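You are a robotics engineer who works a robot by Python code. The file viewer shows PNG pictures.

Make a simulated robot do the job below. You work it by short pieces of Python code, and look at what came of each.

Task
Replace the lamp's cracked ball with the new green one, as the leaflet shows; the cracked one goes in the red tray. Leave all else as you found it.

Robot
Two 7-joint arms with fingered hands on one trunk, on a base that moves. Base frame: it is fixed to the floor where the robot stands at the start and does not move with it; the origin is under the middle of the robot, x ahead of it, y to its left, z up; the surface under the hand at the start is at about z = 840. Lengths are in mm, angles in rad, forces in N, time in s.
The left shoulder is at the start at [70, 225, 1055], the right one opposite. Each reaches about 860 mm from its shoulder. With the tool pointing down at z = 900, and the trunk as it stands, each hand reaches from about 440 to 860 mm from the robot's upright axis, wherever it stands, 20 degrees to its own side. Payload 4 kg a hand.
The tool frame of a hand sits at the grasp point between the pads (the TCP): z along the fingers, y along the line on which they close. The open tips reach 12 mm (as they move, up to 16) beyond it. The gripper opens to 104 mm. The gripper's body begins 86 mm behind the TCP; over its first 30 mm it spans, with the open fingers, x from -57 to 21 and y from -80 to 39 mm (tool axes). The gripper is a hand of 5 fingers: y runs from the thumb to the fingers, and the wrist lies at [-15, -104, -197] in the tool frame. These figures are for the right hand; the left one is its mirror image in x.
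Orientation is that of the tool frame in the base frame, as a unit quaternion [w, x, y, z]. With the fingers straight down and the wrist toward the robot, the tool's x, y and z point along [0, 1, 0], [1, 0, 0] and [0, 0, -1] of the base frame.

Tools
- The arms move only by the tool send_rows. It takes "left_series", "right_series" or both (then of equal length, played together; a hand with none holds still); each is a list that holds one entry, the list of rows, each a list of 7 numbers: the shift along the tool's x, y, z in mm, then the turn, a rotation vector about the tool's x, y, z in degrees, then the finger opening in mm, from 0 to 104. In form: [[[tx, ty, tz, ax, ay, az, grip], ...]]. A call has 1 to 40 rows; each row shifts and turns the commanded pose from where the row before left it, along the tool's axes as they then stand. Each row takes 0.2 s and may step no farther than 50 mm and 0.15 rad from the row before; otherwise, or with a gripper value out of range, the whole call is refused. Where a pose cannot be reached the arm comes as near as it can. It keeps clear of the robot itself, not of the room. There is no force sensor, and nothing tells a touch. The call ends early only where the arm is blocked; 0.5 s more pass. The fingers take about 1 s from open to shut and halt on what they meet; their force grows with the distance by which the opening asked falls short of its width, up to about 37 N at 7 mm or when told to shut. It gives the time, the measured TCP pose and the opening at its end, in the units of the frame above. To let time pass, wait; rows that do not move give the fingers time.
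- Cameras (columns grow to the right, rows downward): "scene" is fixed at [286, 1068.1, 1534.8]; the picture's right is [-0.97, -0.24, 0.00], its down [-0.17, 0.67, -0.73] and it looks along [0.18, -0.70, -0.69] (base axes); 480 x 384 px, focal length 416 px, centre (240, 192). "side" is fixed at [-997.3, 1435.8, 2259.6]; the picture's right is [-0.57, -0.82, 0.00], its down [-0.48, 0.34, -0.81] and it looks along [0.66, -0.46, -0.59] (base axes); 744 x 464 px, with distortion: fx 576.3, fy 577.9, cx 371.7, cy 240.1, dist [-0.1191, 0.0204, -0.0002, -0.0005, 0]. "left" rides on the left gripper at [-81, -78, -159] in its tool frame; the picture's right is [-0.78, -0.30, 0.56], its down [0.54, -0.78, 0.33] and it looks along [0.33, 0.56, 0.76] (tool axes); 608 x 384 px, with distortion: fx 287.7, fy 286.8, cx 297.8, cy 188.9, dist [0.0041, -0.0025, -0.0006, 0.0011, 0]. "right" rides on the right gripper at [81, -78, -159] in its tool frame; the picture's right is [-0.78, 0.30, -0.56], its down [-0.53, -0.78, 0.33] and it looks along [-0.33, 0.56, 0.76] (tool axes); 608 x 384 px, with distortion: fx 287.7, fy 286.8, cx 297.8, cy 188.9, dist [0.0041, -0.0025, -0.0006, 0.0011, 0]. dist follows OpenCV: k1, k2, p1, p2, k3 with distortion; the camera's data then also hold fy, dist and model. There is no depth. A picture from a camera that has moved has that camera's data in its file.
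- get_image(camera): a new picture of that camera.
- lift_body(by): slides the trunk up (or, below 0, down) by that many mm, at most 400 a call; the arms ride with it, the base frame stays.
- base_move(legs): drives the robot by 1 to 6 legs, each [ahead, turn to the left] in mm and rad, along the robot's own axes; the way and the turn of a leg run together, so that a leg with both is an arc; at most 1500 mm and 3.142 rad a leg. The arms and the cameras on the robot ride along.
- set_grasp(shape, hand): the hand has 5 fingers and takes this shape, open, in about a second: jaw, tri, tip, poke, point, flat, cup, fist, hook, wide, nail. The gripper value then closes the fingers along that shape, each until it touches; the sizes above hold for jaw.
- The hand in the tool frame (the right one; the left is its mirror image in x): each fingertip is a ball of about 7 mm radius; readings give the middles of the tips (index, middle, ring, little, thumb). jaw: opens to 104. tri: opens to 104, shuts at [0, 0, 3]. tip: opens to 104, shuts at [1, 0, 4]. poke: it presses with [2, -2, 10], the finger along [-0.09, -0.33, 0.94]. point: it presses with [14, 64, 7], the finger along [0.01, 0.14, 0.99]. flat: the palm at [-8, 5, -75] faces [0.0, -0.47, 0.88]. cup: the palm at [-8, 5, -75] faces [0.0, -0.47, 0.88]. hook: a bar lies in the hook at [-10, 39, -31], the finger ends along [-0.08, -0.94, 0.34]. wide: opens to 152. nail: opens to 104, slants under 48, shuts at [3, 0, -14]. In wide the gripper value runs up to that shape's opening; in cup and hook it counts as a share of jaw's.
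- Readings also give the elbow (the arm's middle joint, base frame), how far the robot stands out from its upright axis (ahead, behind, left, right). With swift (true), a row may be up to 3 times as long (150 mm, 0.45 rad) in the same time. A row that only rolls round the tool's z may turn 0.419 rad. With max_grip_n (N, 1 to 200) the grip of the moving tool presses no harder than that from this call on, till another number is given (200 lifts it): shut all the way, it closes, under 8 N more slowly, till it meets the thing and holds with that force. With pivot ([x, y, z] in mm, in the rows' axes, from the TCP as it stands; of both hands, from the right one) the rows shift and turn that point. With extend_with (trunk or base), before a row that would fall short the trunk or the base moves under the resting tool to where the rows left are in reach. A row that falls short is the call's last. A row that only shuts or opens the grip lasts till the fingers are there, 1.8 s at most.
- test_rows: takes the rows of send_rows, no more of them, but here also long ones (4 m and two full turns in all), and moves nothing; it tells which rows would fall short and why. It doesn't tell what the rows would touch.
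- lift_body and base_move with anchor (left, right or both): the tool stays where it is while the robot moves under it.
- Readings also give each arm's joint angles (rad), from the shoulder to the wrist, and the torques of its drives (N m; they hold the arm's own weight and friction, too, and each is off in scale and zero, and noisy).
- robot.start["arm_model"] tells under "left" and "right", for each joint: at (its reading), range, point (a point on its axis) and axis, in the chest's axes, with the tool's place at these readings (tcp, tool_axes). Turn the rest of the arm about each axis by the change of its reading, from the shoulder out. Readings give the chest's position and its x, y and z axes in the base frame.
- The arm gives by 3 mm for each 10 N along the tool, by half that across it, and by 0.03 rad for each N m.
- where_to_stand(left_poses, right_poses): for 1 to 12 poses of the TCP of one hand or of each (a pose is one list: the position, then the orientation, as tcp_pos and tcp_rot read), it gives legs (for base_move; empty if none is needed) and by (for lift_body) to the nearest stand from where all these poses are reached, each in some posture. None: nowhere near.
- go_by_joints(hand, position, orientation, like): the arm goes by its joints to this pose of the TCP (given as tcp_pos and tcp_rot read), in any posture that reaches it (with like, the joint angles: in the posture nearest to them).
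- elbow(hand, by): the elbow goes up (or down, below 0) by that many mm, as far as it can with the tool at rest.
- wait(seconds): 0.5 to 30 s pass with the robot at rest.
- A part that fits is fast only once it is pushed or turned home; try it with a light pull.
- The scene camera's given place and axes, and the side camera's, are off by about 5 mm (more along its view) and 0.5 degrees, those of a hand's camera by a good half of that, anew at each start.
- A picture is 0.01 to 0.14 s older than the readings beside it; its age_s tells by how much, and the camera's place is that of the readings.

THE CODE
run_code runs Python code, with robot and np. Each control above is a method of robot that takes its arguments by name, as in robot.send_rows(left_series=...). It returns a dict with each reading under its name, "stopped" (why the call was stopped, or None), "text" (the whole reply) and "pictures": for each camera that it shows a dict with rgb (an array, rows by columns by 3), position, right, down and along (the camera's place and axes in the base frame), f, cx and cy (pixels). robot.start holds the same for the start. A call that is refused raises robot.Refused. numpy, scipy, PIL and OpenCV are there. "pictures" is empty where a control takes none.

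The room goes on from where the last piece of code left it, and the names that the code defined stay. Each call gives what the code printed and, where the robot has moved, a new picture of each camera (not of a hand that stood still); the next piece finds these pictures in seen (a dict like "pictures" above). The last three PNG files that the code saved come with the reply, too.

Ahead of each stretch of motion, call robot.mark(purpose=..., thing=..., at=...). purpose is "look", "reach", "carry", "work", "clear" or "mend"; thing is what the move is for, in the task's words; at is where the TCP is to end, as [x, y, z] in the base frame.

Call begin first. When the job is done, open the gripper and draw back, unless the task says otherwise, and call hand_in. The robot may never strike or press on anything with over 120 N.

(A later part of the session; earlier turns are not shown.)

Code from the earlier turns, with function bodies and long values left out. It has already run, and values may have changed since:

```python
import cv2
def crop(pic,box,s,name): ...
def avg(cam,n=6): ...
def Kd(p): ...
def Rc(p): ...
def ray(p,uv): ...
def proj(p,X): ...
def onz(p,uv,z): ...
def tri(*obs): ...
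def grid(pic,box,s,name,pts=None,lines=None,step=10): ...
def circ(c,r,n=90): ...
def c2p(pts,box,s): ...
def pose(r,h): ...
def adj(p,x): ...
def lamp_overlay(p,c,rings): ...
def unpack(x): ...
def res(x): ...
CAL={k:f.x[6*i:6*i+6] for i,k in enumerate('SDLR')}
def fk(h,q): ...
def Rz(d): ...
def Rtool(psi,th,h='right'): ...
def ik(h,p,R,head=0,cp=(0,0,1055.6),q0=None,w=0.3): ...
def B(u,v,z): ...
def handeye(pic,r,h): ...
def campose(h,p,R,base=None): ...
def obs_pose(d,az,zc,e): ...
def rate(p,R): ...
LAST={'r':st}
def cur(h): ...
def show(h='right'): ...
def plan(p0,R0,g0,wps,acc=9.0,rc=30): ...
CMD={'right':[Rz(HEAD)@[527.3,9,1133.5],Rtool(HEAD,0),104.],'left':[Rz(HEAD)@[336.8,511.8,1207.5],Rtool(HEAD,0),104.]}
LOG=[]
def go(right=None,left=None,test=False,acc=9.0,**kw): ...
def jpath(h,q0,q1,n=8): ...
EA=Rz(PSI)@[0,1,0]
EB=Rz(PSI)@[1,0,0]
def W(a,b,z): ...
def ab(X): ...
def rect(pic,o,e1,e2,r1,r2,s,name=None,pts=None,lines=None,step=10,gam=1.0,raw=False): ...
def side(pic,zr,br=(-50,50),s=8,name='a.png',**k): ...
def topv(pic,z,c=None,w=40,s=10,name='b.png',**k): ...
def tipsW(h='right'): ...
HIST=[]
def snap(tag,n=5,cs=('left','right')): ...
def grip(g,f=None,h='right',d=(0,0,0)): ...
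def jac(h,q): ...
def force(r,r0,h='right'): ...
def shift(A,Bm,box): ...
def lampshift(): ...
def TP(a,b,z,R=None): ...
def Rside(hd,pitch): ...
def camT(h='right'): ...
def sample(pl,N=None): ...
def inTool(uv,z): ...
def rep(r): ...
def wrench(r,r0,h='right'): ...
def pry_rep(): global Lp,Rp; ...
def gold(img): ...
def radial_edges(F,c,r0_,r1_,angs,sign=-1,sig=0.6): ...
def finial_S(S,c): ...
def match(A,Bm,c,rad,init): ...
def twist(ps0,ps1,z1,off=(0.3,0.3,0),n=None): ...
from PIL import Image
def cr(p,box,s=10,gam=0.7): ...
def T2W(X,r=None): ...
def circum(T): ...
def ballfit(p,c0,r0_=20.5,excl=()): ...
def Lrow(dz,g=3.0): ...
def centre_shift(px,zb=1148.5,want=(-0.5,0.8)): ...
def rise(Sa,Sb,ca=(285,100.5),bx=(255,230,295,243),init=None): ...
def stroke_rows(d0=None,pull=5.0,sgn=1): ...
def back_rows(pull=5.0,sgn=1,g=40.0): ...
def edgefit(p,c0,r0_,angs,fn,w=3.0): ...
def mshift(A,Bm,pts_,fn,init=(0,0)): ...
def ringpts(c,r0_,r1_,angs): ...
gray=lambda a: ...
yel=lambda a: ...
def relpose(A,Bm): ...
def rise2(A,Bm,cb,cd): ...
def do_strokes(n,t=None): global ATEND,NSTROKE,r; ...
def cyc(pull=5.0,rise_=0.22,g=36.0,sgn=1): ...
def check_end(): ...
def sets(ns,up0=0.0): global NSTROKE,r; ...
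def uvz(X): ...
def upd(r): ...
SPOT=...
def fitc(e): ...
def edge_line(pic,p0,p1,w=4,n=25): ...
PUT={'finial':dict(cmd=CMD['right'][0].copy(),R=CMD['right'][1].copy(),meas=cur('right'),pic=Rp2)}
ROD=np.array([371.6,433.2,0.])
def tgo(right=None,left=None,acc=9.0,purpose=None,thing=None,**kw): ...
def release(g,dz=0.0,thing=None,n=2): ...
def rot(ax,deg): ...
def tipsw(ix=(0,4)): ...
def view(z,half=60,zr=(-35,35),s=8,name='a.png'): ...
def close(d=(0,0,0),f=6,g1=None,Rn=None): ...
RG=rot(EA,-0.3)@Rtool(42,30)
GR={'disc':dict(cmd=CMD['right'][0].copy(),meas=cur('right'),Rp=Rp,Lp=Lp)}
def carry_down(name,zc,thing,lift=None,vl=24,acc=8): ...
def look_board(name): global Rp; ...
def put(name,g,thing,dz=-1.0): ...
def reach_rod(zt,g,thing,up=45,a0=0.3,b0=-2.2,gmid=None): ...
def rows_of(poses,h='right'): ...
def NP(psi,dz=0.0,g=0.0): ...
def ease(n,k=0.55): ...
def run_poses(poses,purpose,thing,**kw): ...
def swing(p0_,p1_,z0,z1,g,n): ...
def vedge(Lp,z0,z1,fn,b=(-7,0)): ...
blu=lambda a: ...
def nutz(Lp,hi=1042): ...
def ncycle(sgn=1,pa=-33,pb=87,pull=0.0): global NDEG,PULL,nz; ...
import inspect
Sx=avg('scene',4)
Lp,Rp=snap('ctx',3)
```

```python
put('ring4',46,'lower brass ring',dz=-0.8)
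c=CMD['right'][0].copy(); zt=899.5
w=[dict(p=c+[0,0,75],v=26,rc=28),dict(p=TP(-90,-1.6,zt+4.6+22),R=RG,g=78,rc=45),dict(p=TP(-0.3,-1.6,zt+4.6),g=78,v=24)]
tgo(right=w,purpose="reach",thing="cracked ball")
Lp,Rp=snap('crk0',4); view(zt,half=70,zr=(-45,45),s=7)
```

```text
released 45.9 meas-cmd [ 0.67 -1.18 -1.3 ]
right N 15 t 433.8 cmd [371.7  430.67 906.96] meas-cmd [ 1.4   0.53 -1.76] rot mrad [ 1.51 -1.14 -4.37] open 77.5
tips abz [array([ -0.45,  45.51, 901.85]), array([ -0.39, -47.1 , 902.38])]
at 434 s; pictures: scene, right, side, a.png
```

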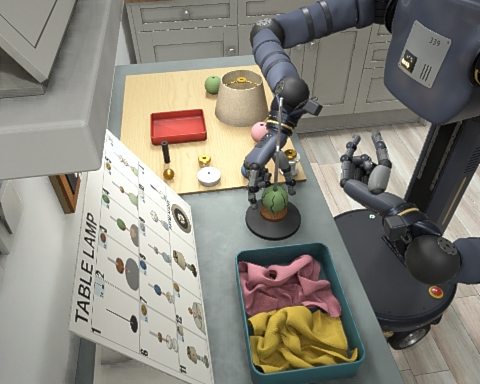

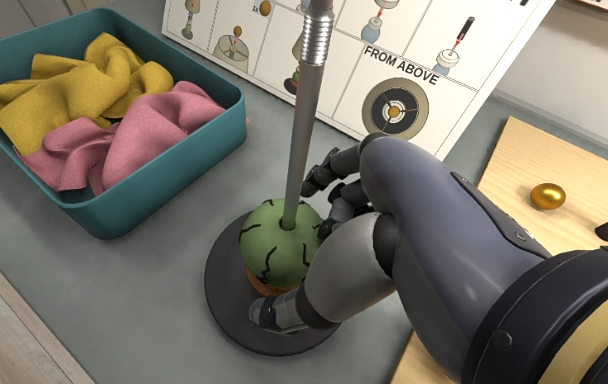

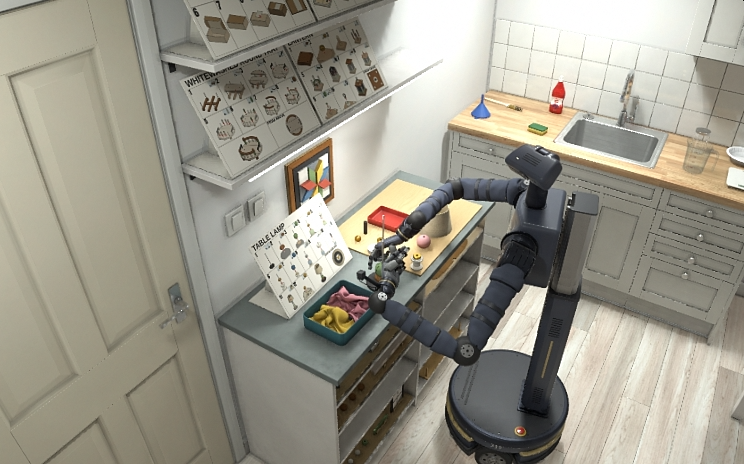

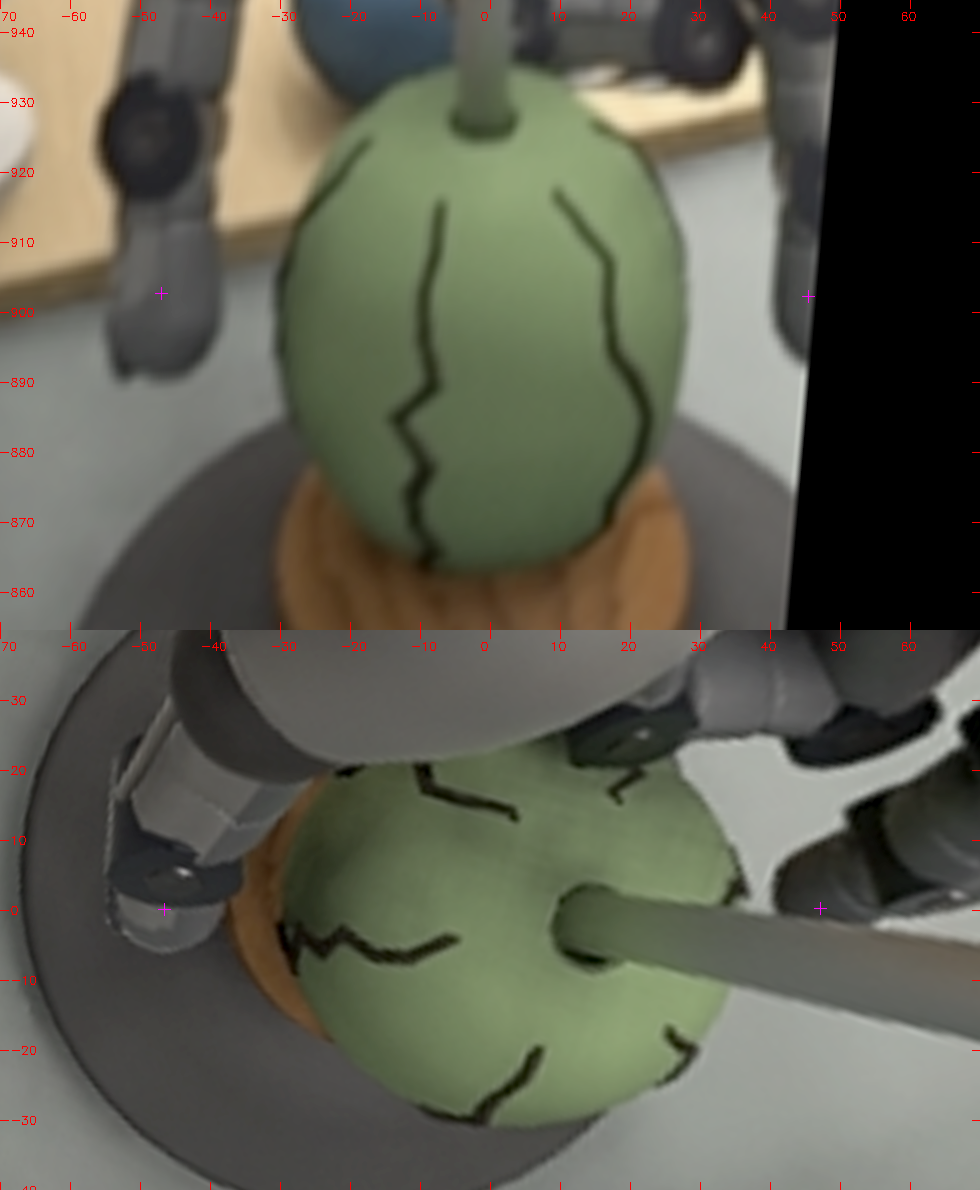

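```python
print(LAST['r']['right_fingertips']); print([ab(t) for t in tipsw((0,1,2,3,4))])
print(ab(Lp['position']),ab(Rp['position']))
u=proj(Lp,W(0,0,905)).astype(int); print(u)
Image.fromarray(np.hstack([cr(Rp,(230,140,400,340),4,0.8),cr(Lp,(max(u[0]-60,0),0,u[0]+110,200),4,0.8)])).save('a.png')
```

```text
[[0.1, 45.7, 4.3], [-7.4, -4.1, -48.2], [-24.9, -7.1, -55.1], [-35.9, -8.0, -62.0], [0.4, -46.9, 3.1]]
[array([ -0.45,  45.51, 901.85]), array([-32.99,  -4.73, 943.2 ]), array([-51.58,  -7.79, 940.4 ]), array([-64.56,  -8.75, 940.86]), array([ -0.39, -47.1 , 902.38])]
[ 287.53   -1.71 1111.52] [ -15.59  -78.67 1083.16]
[139  53]
at 434 s; pictures: a.png
```

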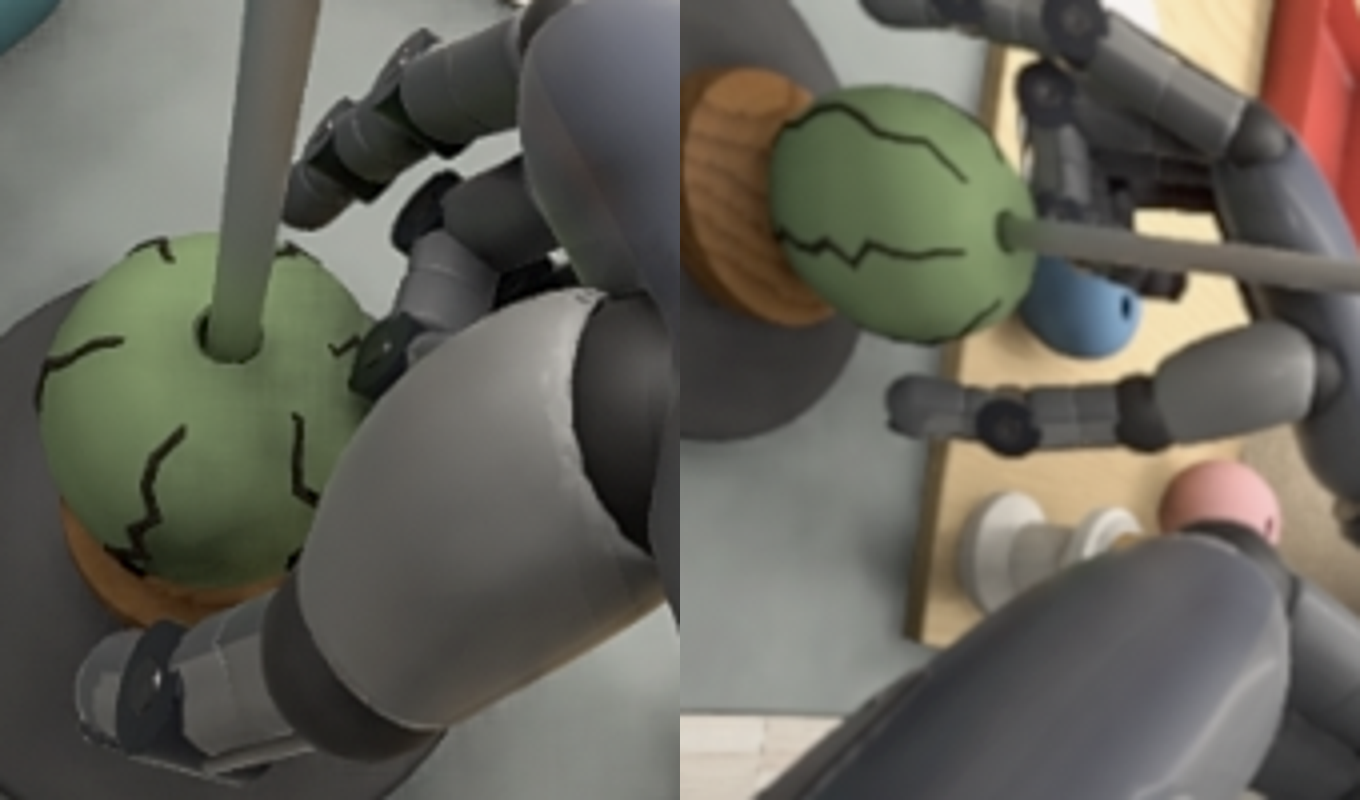

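```python
from scipy.optimize import least_squares
def green_mask(im):
    a=im.astype(float); return (a[...,1]>a[...,0]*1.07)&(a[...,1]>a[...,2]*1.22)
def ballfit(pic,X0,r0,maskf,ang=(0,360),n=72,span=5,show=None,score=None):
    # edge points along rays round the predicted silhouette; fit a cone
    o=np.array(pic['position']); d=X0-o; D=np.linalg.norm(d); d/=D
    e1=np.array(pic['right'])-d*(d@pic['right']); e1/=np.linalg.norm(e1); e2=np.cross(d,e1)
    from scipy.ndimage import map_coordinates,gaussian_filter1d
    F=score(pic['rgb'].astype(float)); V=[];UV=[]
    for t in np.radians(np.linspace(ang[0],ang[1],n,endpoint=False)):
        rr=np.linspace(r0-span,r0+span,81); X=X0+np.outer(rr,np.cos(t)*e1+np.sin(t)*e2); uv=proj(pic,X)
        pr=map_coordinates(F,[uv[:,1],uv[:,0]],order=1); g_=-gaussian_filter1d(pr,3,order=1); j=np.argmax(g_)
        if 3<j<77 and g_[j]>maskf: v=X[j]-o; V.append(v/np.linalg.norm(v)); UV.append(uv[j])
    V=np.array(V)
    def res(x):
        c=d+x[0]*e1+x[1]*e2; c/=np.linalg.norm(c); return (np.arccos(V@c)-x[2])*D
    s=least_squares(res,[0,0,r0/D],loss='cauchy',f_scale=0.3); c=d+s.x[0]*e1+s.x[1]*e2; c/=np.linalg.norm(c)
    inl=abs(res(s.x))<0.6
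    return dict(dir=c,half=s.x[2],o=o,uv=np.array(UV),inl=inl,px=proj(pic,o+c*D))
gs=lambda a:(a[...,1]-0.5*(a[...,0]+a[...,2]))/(a.sum(-1)/3+25)*100
fr=ballfit(Rp,W(1,0,899.5),28.6,0.15,score=gs); fl=ballfit(Lp,W(0,-1,899.5),28.6,0.15,score=gs)
X,e=tri((Rp,fr['px']),(Lp,fl['px'])); print(ab(X),e,fr['px'],fr['inl'].sum(),fl['inl'].sum())
for f_ in (fr,fl): print('r',np.linalg.norm(X-f_['o'])*np.sin(f_['half']))
print('on z',ab(onz(Rp,fr['px'],899.5)))
p,R=cur('right'); print('tool',R.T@(X-p),'pinch px',proj(Rp,p+R@[0.25,-0.6,3.7]))
```

```text
[  0.12  -0.5  901.44] [array([-0.54,  0.85]), array([ 0.3 , -0.64])] [283.72 240.63] 46 47
r 29.389453442544962
r 29.01290078985684
on z [  0.13   1.03 899.5 ]
tool [ 0.38 -0.32  4.56] pinch px [283.85 241.69]
at 434 s; pictures: none, as the robot has not moved
```

```python
robot.mark(purpose="reach",thing="cracked ball",at=[float(x) for x in CMD['right'][0]])
r=close((0,0,0),f=8)
Lp,Rp=snap('crk1',4); view(zt,half=70,zr=(-45,45),s=7)
GR['crk']=dict(cmd=CMD['right'][0].copy(),meas=cur('right'),Rp=Rp,Lp=Lp)
print(r['right_fingertips'])
```

```text
closed t 435.3 open 52.8 [[-0.6, 32.1, 4.6], [-0.1, -36.2, 3.1]] tcp [ -2.38  -0.8  904.9 ]
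tips abz [array([ -0.74,  31.34, 900.84]), array([ -0.76, -36.97, 901.91])]
[[-0.6, 32.1, 4.6], [-9.0, -3.2, -48.6], [-25.1, -6.8, -56.7], [-35.9, -7.8, -64.0], [-0.1, -36.2, 3.1]]
at 435 s; pictures: scene, right, side, a.png
```

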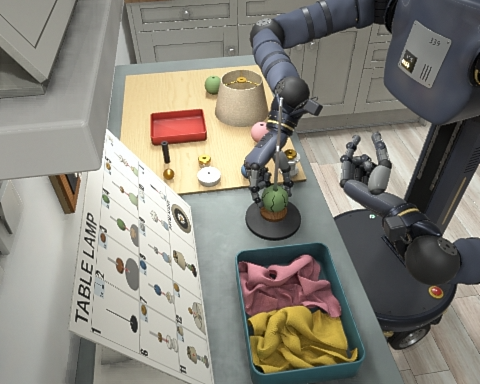

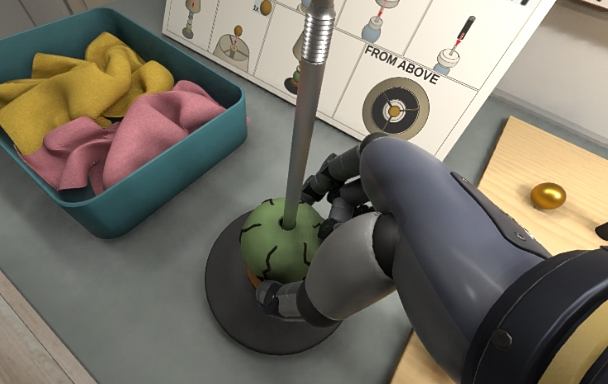

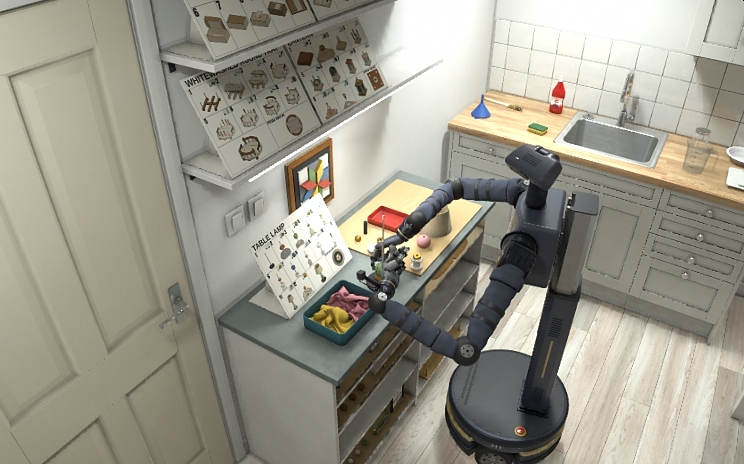

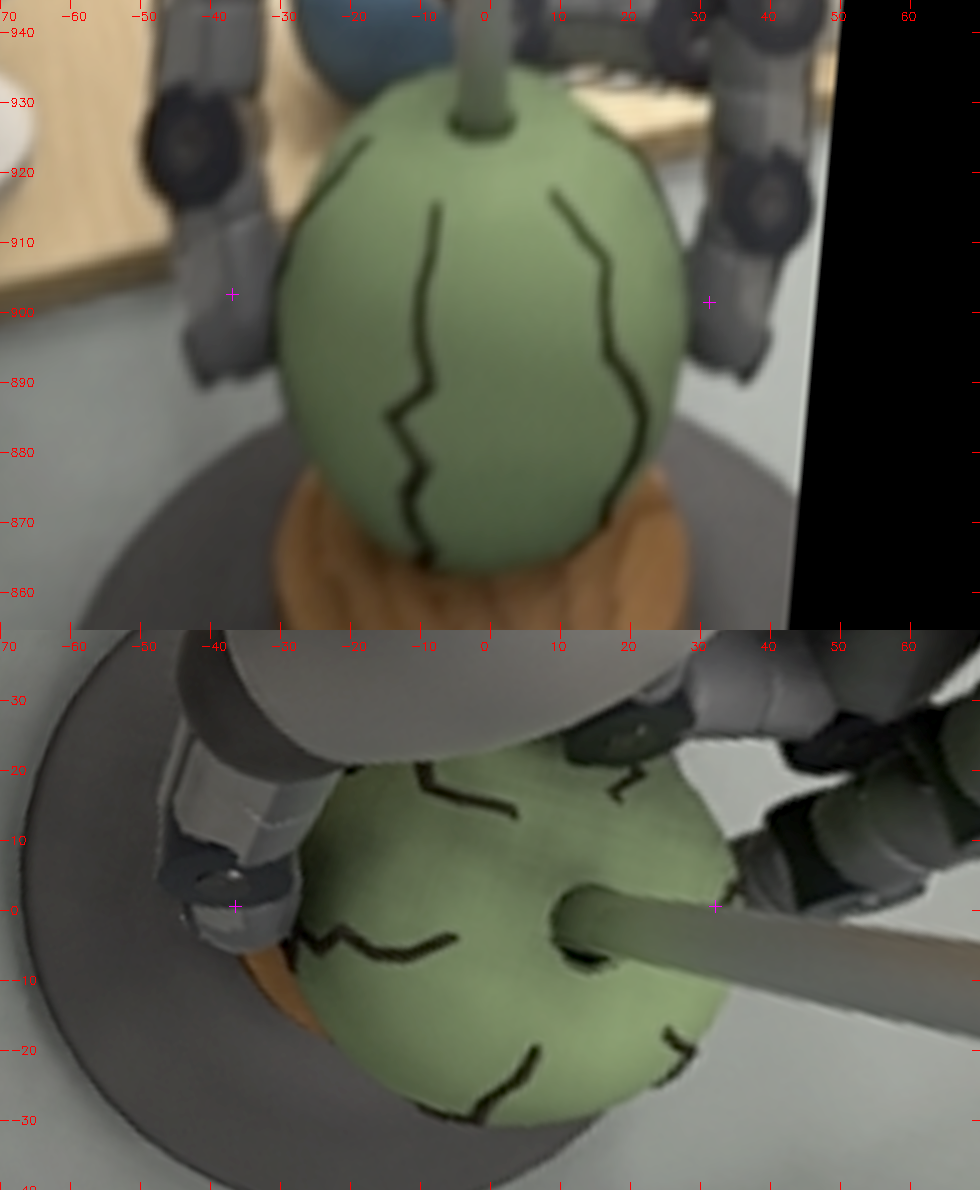

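```python
for k,v in GR.items():
    print(k,'cmd',ab(v['cmd']),'meas',ab(v['meas'][0]))
    if 'up' in v:
        u=v['up']; print('   up',type(u), [ (kk,(ab(vv) if kk=='cmd' else ab(vv[0]) if kk=='meas' else '')) for kk,vv in u.items()] if isinstance(u,dict) else [type(x) for x in u])
for L_ in LOG[-16:]: print(L_[0],ab(L_[1]),ab(L_[3])-ab(L_[1]))
```

```text
disc cmd [  -1.45   -2.45 1067.86] meas [  -1.11   -0.86 1064.9 ]
   up <class 'dict'> [('cmd', array([  -1.45,   -2.45, 1181.  ])), ('meas', array([  -1.45,   -1.98, 1178.6 ])), ('Rp', ''), ('Lp', '')]
collar cmd [  -0.55   -1.01 1052.36] meas [  -2.53    0.42 1049.8 ]
   up <class 'dict'> [('cmd', array([  -3.12,   -1.92, 1174.99])), ('meas', array([  -2.63,   -0.22, 1174.8 ])), ('Rp', ''), ('Lp', '')]
blue cmd [  -1.35   -1.21 1025.96] meas [  -2.01   -0.46 1024.8 ]
   up <class 'dict'> [('cmd', array([  -1.35,   -1.21, 1190.  ])), ('meas', array([  -1.73,   -0.62, 1190.6 ])), ('Rp', ''), ('Lp', '')]
spool cmd [ -3.25  -2.01 990.96] meas [ -3.59  -0.94 991.  ]
   up <class 'dict'> [('cmd', array([  -3.25,   -2.01, 1215.  ])), ('meas', array([  -3.  ,   -0.55, 1213.8 ])), ('Rp', ''), ('Lp', '')]
ring4 cmd [ -2.85  -1.81 939.76] meas [ -3.61  -2.71 939.1 ]
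   up <class 'dict'> [('cmd', array([  -2.85,   -1.81, 1173.  ])), ('meas', array([  -4.1 ,    1.56, 1172.  ])), ('Rp', ''), ('Lp', '')]
crk cmd [ -1.95  -1.61 906.96] meas [ -2.38  -0.8  904.9 ]
right [  -1.45   -2.45 1181.  ] [ 0.    0.47 -2.4 ]
right [-180.6   72.7  863. ] [ 0.33  0.47 -1.4 ]
right [  -1.35   -2.21 1051.46] [-1.03  0.07 -2.06]
right [  -0.55   -1.01 1059.36] [ 0.45  1.73 -4.46]
right [  -3.12   -1.92 1174.99] [ 0.49  1.7  -0.19]
right [-238.85   57.61  859.2 ] [-1.83 -2.37  0.5 ]
right [  -1.35   -1.21 1025.96] [-0.68  0.33 -1.26]
right [  -1.35   -1.21 1190.  ] [-0.38  0.6   0.6 ]
right [-145.7   -20.99  871.6 ] [0.99 1.03 1.5 ]
right [ -1.35  -1.21 989.96] [0.87 1.59 0.04]
right [  -3.25   -2.01 1215.  ] [ 0.25  1.46 -1.2 ]
right [-113.68 -112.5   897.6 ] [ 0.39  0.26 -0.9 ]
right [ -2.45  -1.81 941.06] [0.42 0.93 1.14]
right [  -2.85   -1.81 1173.  ] [-1.25  3.37 -1.  ]
right [-238.85   58.41  869.2 ] [ 0.36 -0.67 -0.7 ]
right [ -1.95  -1.61 906.96] [-0.54  1.39 -1.76]
at 435 s; pictures: none, as the robot has not moved
```

```python
c=CMD['right'][0].copy()
r=tgo(right=[dict(p=[c[0],c[1],925],v=14,rc=0),dict(p=[c[0],c[1],1198],v=26)],acc=6,purpose="carry",thing="cracked ball")
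Lp,Rp=snap('crk_up',4); view(1175,half=70,zr=(-45,55),s=7)
GR['crk']['up']=dict(cmd=CMD['right'][0].copy(),meas=cur('right'),Rp=Rp,Lp=Lp); print(r['right_fingertips'])
```

```text
right N 16 t 438.9 cmd [ 371.7   430.67 1198.  ] meas-cmd [1.8  0.53 0.  ] rot mrad [ 1.51 -1.14 -4.37] open 50.5
tips abz [array([  -0.43,   31.21, 1194.56]), array([  -0.92,  -34.8 , 1195.03])]
[[0.3, 31.1, 4.4], [-8.3, -2.3, -59.6], [-26.0, -5.2, -66.8], [-37.4, -5.3, -70.5], [0.1, -34.9, 3.2]]
at 439 s; pictures: scene, right, side, a.png
```

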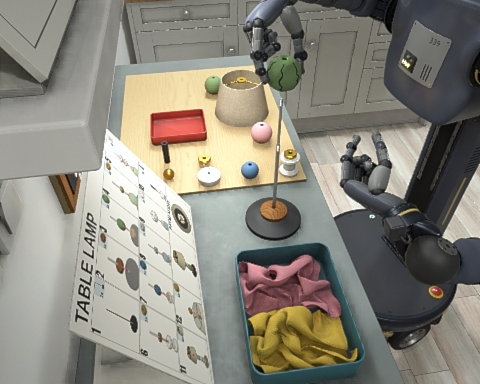

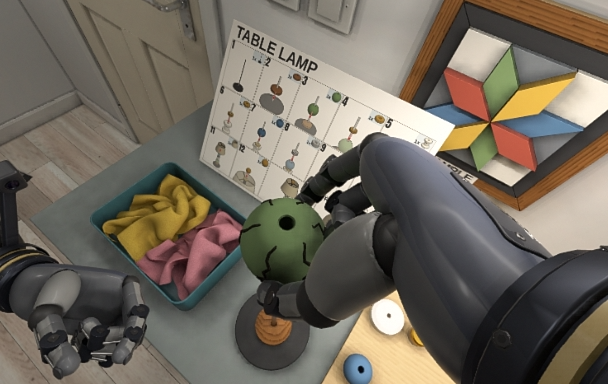

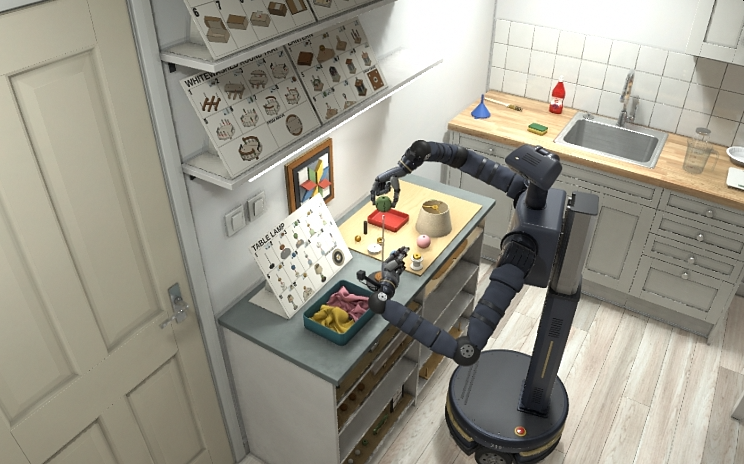

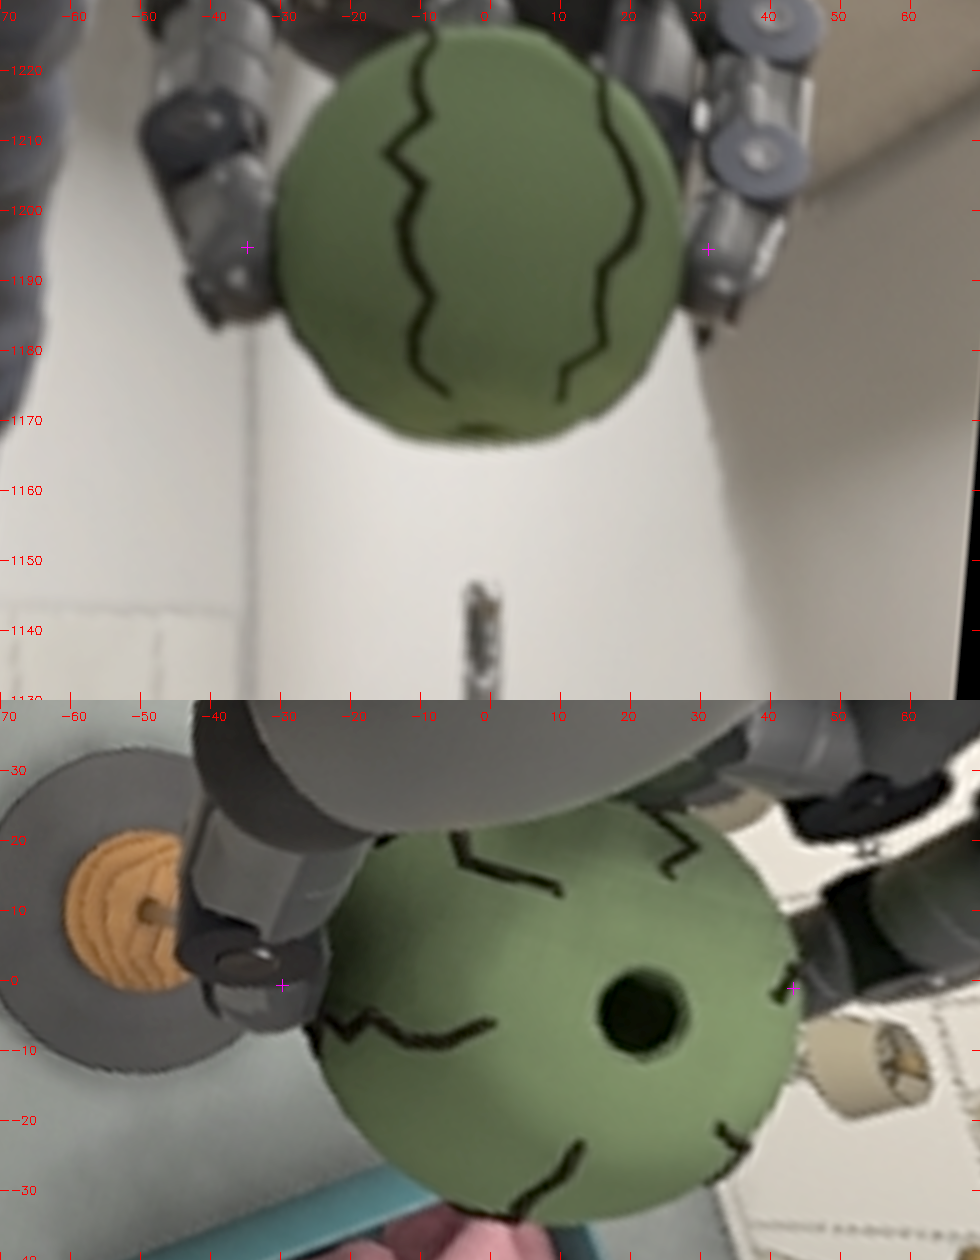

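```python
SPOT['crk']=B(241,294,0)
print(ab(SPOT['crk']))
r=carry_down('crk',881.0,'cracked ball')
Rp=adj(avg('right',3),CAL['R']); Sx=avg('scene',4); Sa_=adj(Sx,CAL['S'])
u=np.ravel(proj(Sa_,SPOT['crk']+[0,0,875])).astype(int)
Image.fromarray(np.hstack([cr(Rp,(170,120,420,370),3,0.9),cr(Sx,(u[0]-47,u[1]-57,u[0]+47,u[1]+37),8,1.0)[:750]])).save('a.png')
fr=ballfit(Rp,cur('right')[0]+cur('right')[1]@[0.3,-0.5,1.5],29,0.15,score=gs); print(fr['px'],fr['inl'].sum(),29.2/np.sin(fr['half']), fr['o']+fr['dir']*29.2/np.sin(fr['half']))
```

```text
[-393.72   60.04    0.  ]
right N 21 t 443.4 cmd [680.77 179.56 881.  ] meas-cmd [ 0.63 -0.96 -1.2 ] rot mrad [ 0.74  1.88 -4.48] open 50.0
[[0.3, 31.1, 4.4], [0.1, -34.9, 3.2]]
[282.97 238.97] 45 199.3010584430485 [677.18 181.91 875.56]
at 443 s; pictures: scene, right, side, a.png
```

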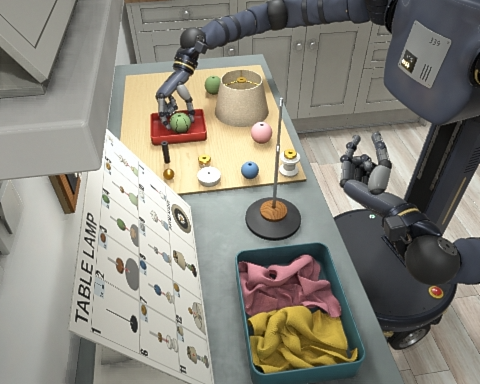

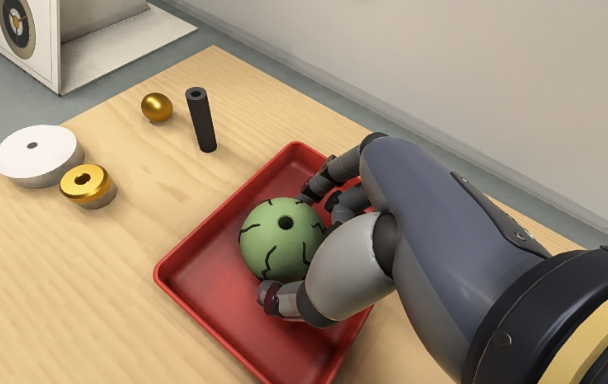

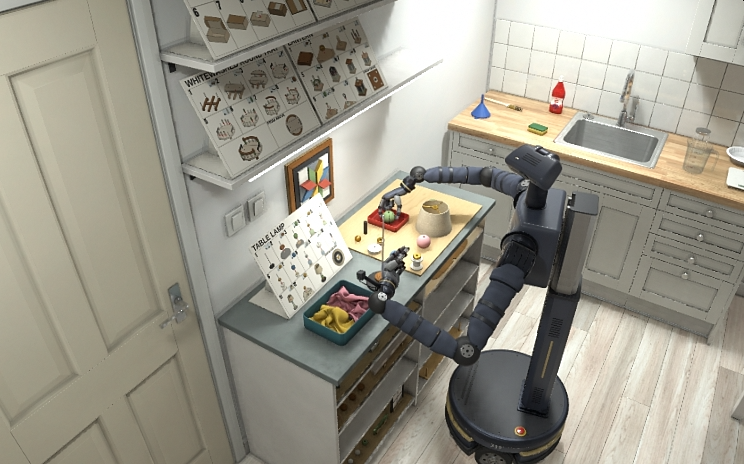

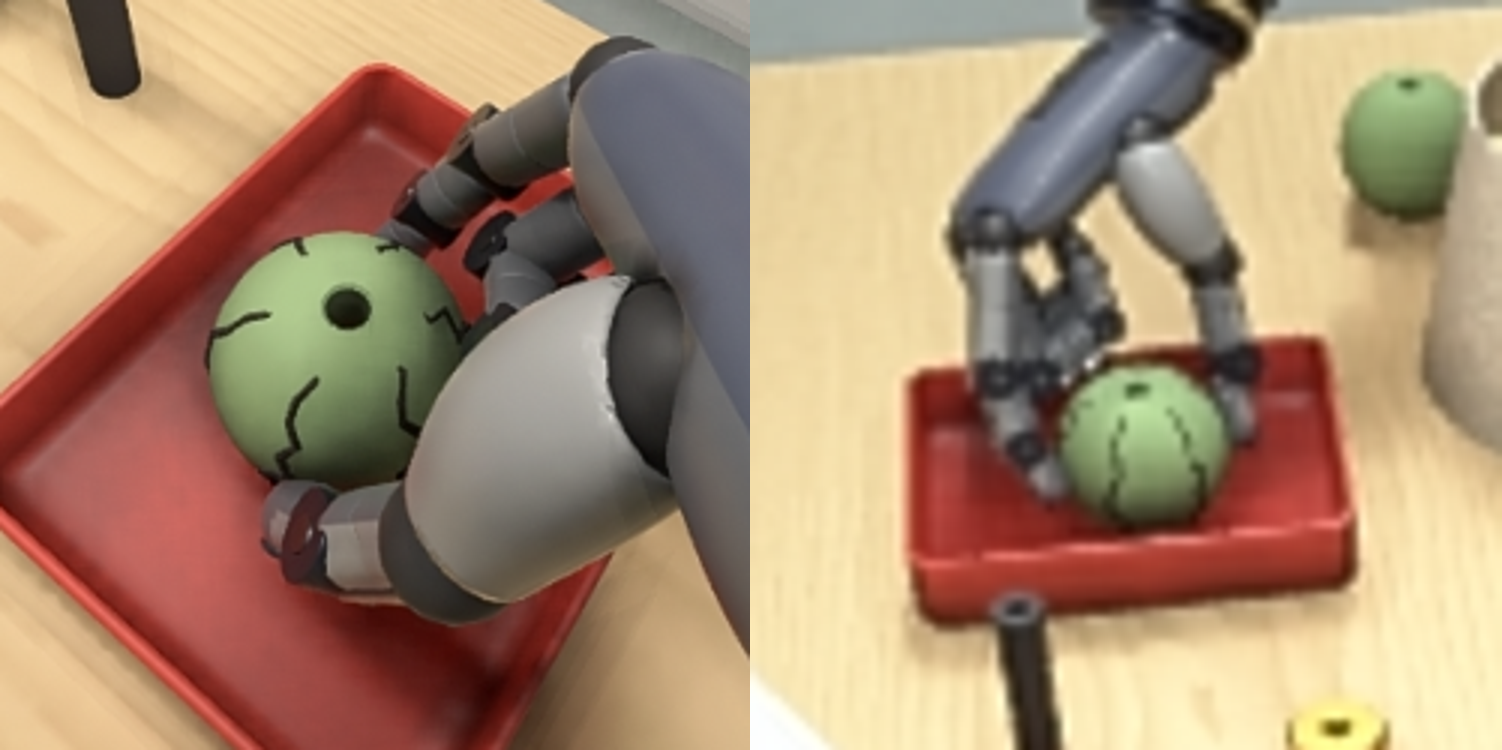

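```python
Sx=avg('scene',6); Sa_=adj(Sx,CAL['S']); print(CAL.keys())
Dx=avg('side',6); Da_=adj(Dx,CAL['D']) if 'D' in CAL else Dx
pc=cur('right')[0]+cur('right')[1]@[0.3,-0.5,1.5]
f1=ballfit(Sa_,pc,29,0.1,score=gs,span=7); f2=ballfit(Sa_,np.array([649.6,-47.4,875]),29,0.1,score=gs,span=7)
print('cracked: hand',pc,'scene',onz(Sa_,f1['px'],pc[2]),f1['inl'].sum()); print('new',onz(Sa_,f2['px'],875),f2['inl'].sum(), 'r',np.linalg.norm(onz(Sa_,f2['px'],875)-f2['o'])*np.sin(f2['half']),np.linalg.norm(pc-f1['o'])*np.sin(f1['half']))
NB=onz(Sa_,f2['px'],875)+(pc-onz(Sa_,f1['px'],pc[2])); print(NB)
c=CMD['right'][0].copy(); pg=NB+[0,0,8]-1.65*EA-[0.7,0,0]
w=[dict(p=c+[0,0,85],v=26,rc=35),dict(p=pg+[0,0,85]+[10,10,0],g=84,rc=40),dict(p=pg,g=84,v=22)]
go(right=w,test=True)
```

```text
dict_keys(['S', 'D', 'L', 'R'])
cracked: hand [680.36 179.03 878.65] scene [679.34 173.7  878.65] 35
new [650.06 -48.54 875.  ] 30 r 27.566381193634747 29.361335210399552
[651.08 -43.21 875.  ]
16 right hand would fall short: row 12, 13, 14, 15 (row 12: joint 7 at its end (1 is at the shoulder); short by 6.0 mm and 0.017 rad; another posture of the arm reaches the last pose; with extend_with the robot looks for a place from which the rows are in reach)
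right fingertips at the last pose, as now bent (base frame): [[672.0, -23.0, 878.0], [673.0, -74.0, 929.0], [683.0, -90.0, 926.0], [691.0, -99.0, 924.0], [623.0, -68.0, 879.0]]
at 443 s; pictures: scene, side
```

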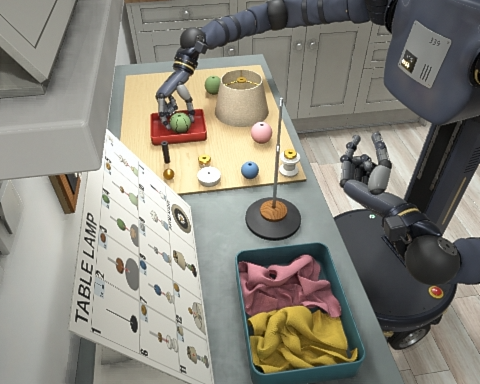

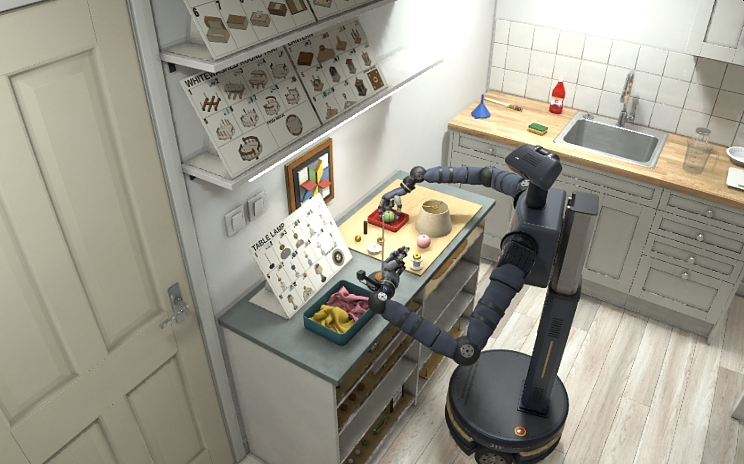

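```python
NB=np.array([650.3,-45.5,875.0])
for dpsi in (-12,-20,-28):
    Rn=Rz(dpsi)@RG; pg=NB+[0,0,2.0]-Rn@[0.3,-0.6,3.7]+[0,0,2.5]
    w=[dict(p=c+[0,0,85],v=26,rc=35),dict(p=pg+[0,0,85]+[10,10,0],R=Rn,g=84,rc=40),dict(p=pg,g=84,v=22)]
    print(dpsi,pg); go(right=w,test=True)
```

```text
-12 [651.86 -47.04 882.56]
16 every row is in reach
right fingertips at the last pose, as now bent (base frame): [[677.0, -31.0, 878.0], [667.0, -81.0, 928.0], [674.0, -99.0, 925.0], [680.0, -109.0, 924.0], [620.0, -64.0, 878.0]]
-20 [651.63 -47.24 882.56]
16 every row is in reach
right fingertips at the last pose, as now bent (base frame): [[678.0, -35.0, 878.0], [662.0, -83.0, 928.0], [666.0, -102.0, 925.0], [671.0, -113.0, 924.0], [617.0, -60.0, 878.0]]
-28 [651.38 -47.41 882.56]
16 every row is in reach
right fingertips at the last pose, as now bent (base frame): [[680.0, -39.0, 878.0], [657.0, -84.0, 928.0], [658.0, -104.0, 925.0], [661.0, -115.0, 924.0], [616.0, -55.0, 878.0]]
at 443 s; pictures: scene, side
```

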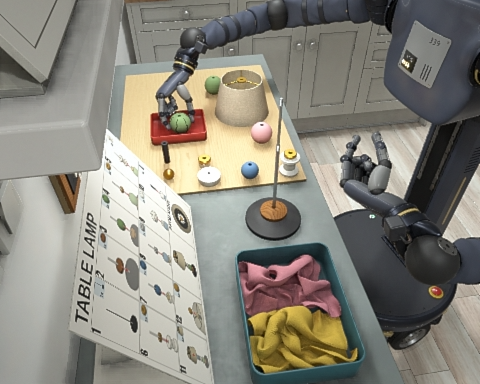

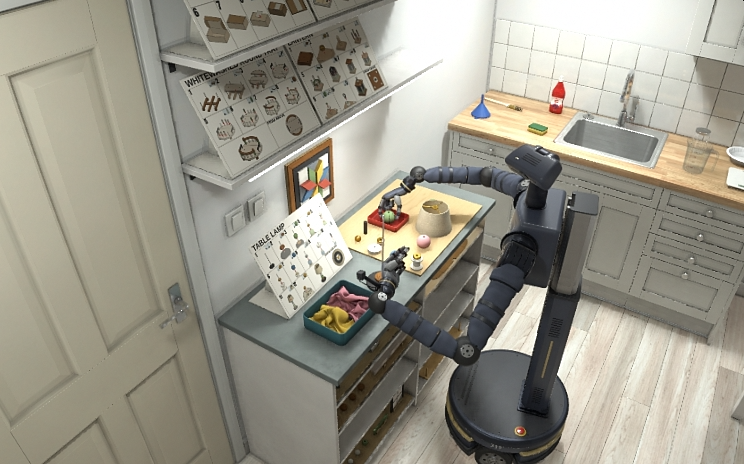

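```python
put('crk',76,'cracked ball',dz=-2.0)
c=CMD['right'][0].copy(); RN=Rz(-16)@RG; pg=NB+[0,0,2.0]-RN@[0.3,-0.6,3.7]+[-0.5,0,2.5]
w=[dict(p=c+[0,0,88],v=26,rc=35),dict(p=pg+[0,0,85]+[8,6,0],R=RN,g=84,rc=40),dict(p=pg,g=84,v=22)]
tgo(right=w,purpose="reach",thing="new green ball")
Rp=adj(avg('right',4),CAL['R']); Sx=avg('scene',4); Sa_=adj(Sx,CAL['S'])
fr=ballfit(Rp,NB,29,0.15,score=gs,span=7); p,R=cur('right')
print(fr['px'],fr['inl'].sum(),'dist',29.2/np.sin(fr['half'])); X=onz(Rp,fr['px'],875.3); print(X,'tool',R.T@(X-p),'r',np.linalg.norm(X-fr['o'])*np.sin(fr['half']))
u=np.ravel(proj(Sa_,NB)).astype(int)
Image.fromarray(np.hstack([cr(Rp,(170,120,420,370),3,0.9),cr(Sx,(u[0]-57,u[1]-37,u[0]+37,u[1]+57),8,1.0)[:750]])).save('a.png')
```

```text
released 78.5 meas-cmd [-0.17 -2.86 -2.2 ]
right N 16 t 448.9 cmd [651.25 -47.14 882.56] meas-cmd [-1.85 -0.96 -1.96] rot mrad [-0.81  0.48 -1.6 ] open 86.1
[287.21 244.05] 51 dist 203.40530669876716
[647.03 -47.89 875.3 ] tool [-1.59 -2.06  5.19] r 28.457383462258246
at 449 s; pictures: scene, right, side, a.png
```

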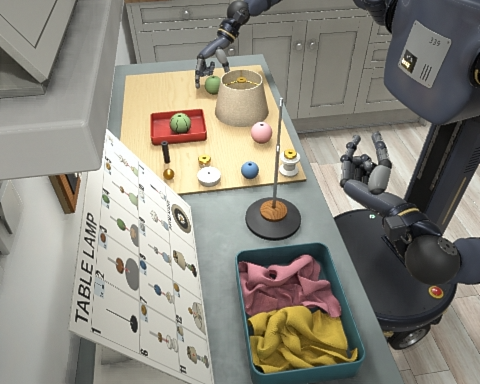

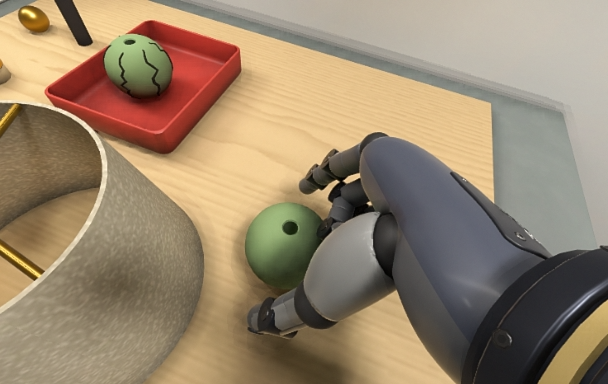

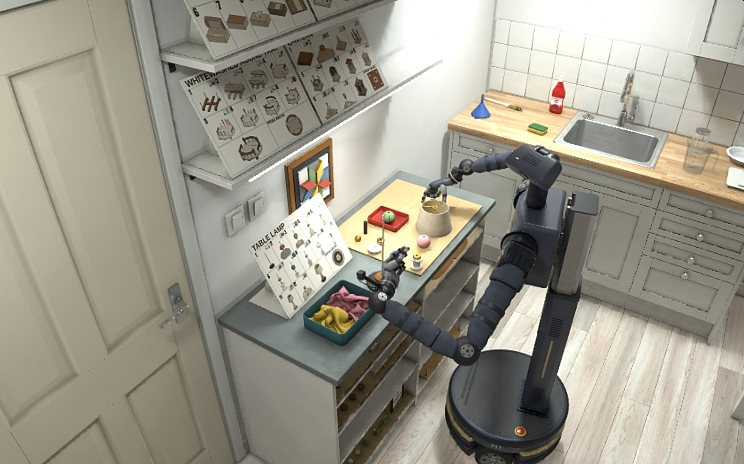

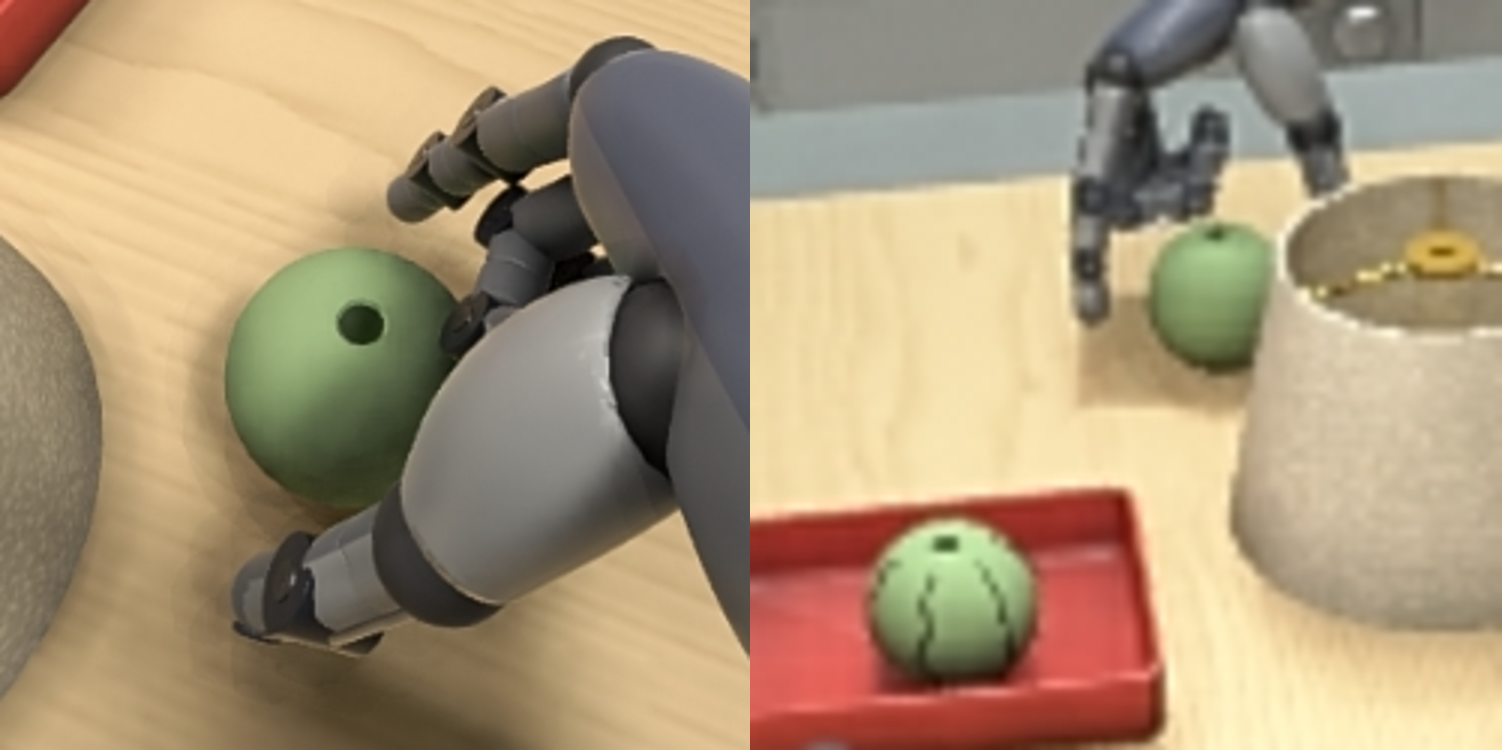

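```python
f2=ballfit(Sa_,NB,29,0.1,score=gs,span=7); print(f2['px'],f2['inl'].sum())
X,e=tri((Rp,fr['px']),(Sa_,f2['px'])); print(X,e,'tool',R.T@(X-p))
ti=tipsw()[0]; ui=proj(Sa_,ti); print('index pred',ui)
im=cr(Sx,(190,60,230,100),20,1.0).copy()
for q in (ui,f2['px']): cv2.drawMarker(im,(int((q[0]-190+0.5)*20),int((q[1]-60+0.5)*20)),(255,0,255),cv2.MARKER_CROSS,20,2)
# the same for the cracked ball's grasp
H=[h for h in HIST if h['tag']=='crk0'][0]; Rq=adj(H['right'],CAL['R'])
fq=ballfit(Rq,W(1,0,899.5),29,0.15,score=gs,span=7); print('cracked',fq['px'],29.2/np.sin(fq['half']),fq['inl'].sum())
a1=cr(Rq,(235,190,335,295),7,0.8).copy(); a2=cr(Rp,(235,190,335,295),7,0.8).copy()
for a_,f_ in ((a1,fq),(a2,fr)):
    for q,i in zip(f_['uv'],f_['inl']): cv2.circle(a_,(int((q[0]-235+.5)*7),int((q[1]-190+.5)*7)),2,(255,0,0) if i else (0,0,255),-1)
Image.fromarray(np.hstack([a1,a2])).save('b.png'); Image.fromarray(im).save('a.png')
```

```text
[213.04  84.62] 34
[648.89 -47.48 874.87] [array([ 1.45, -1.94]), array([0.5 , 0.19])] tool [-2.19 -0.22  5.35]
index pred [197.81  86.02]
cracked [283.73 240.66] 197.30735739536786 46
at 449 s; pictures: b.png, a.png
```

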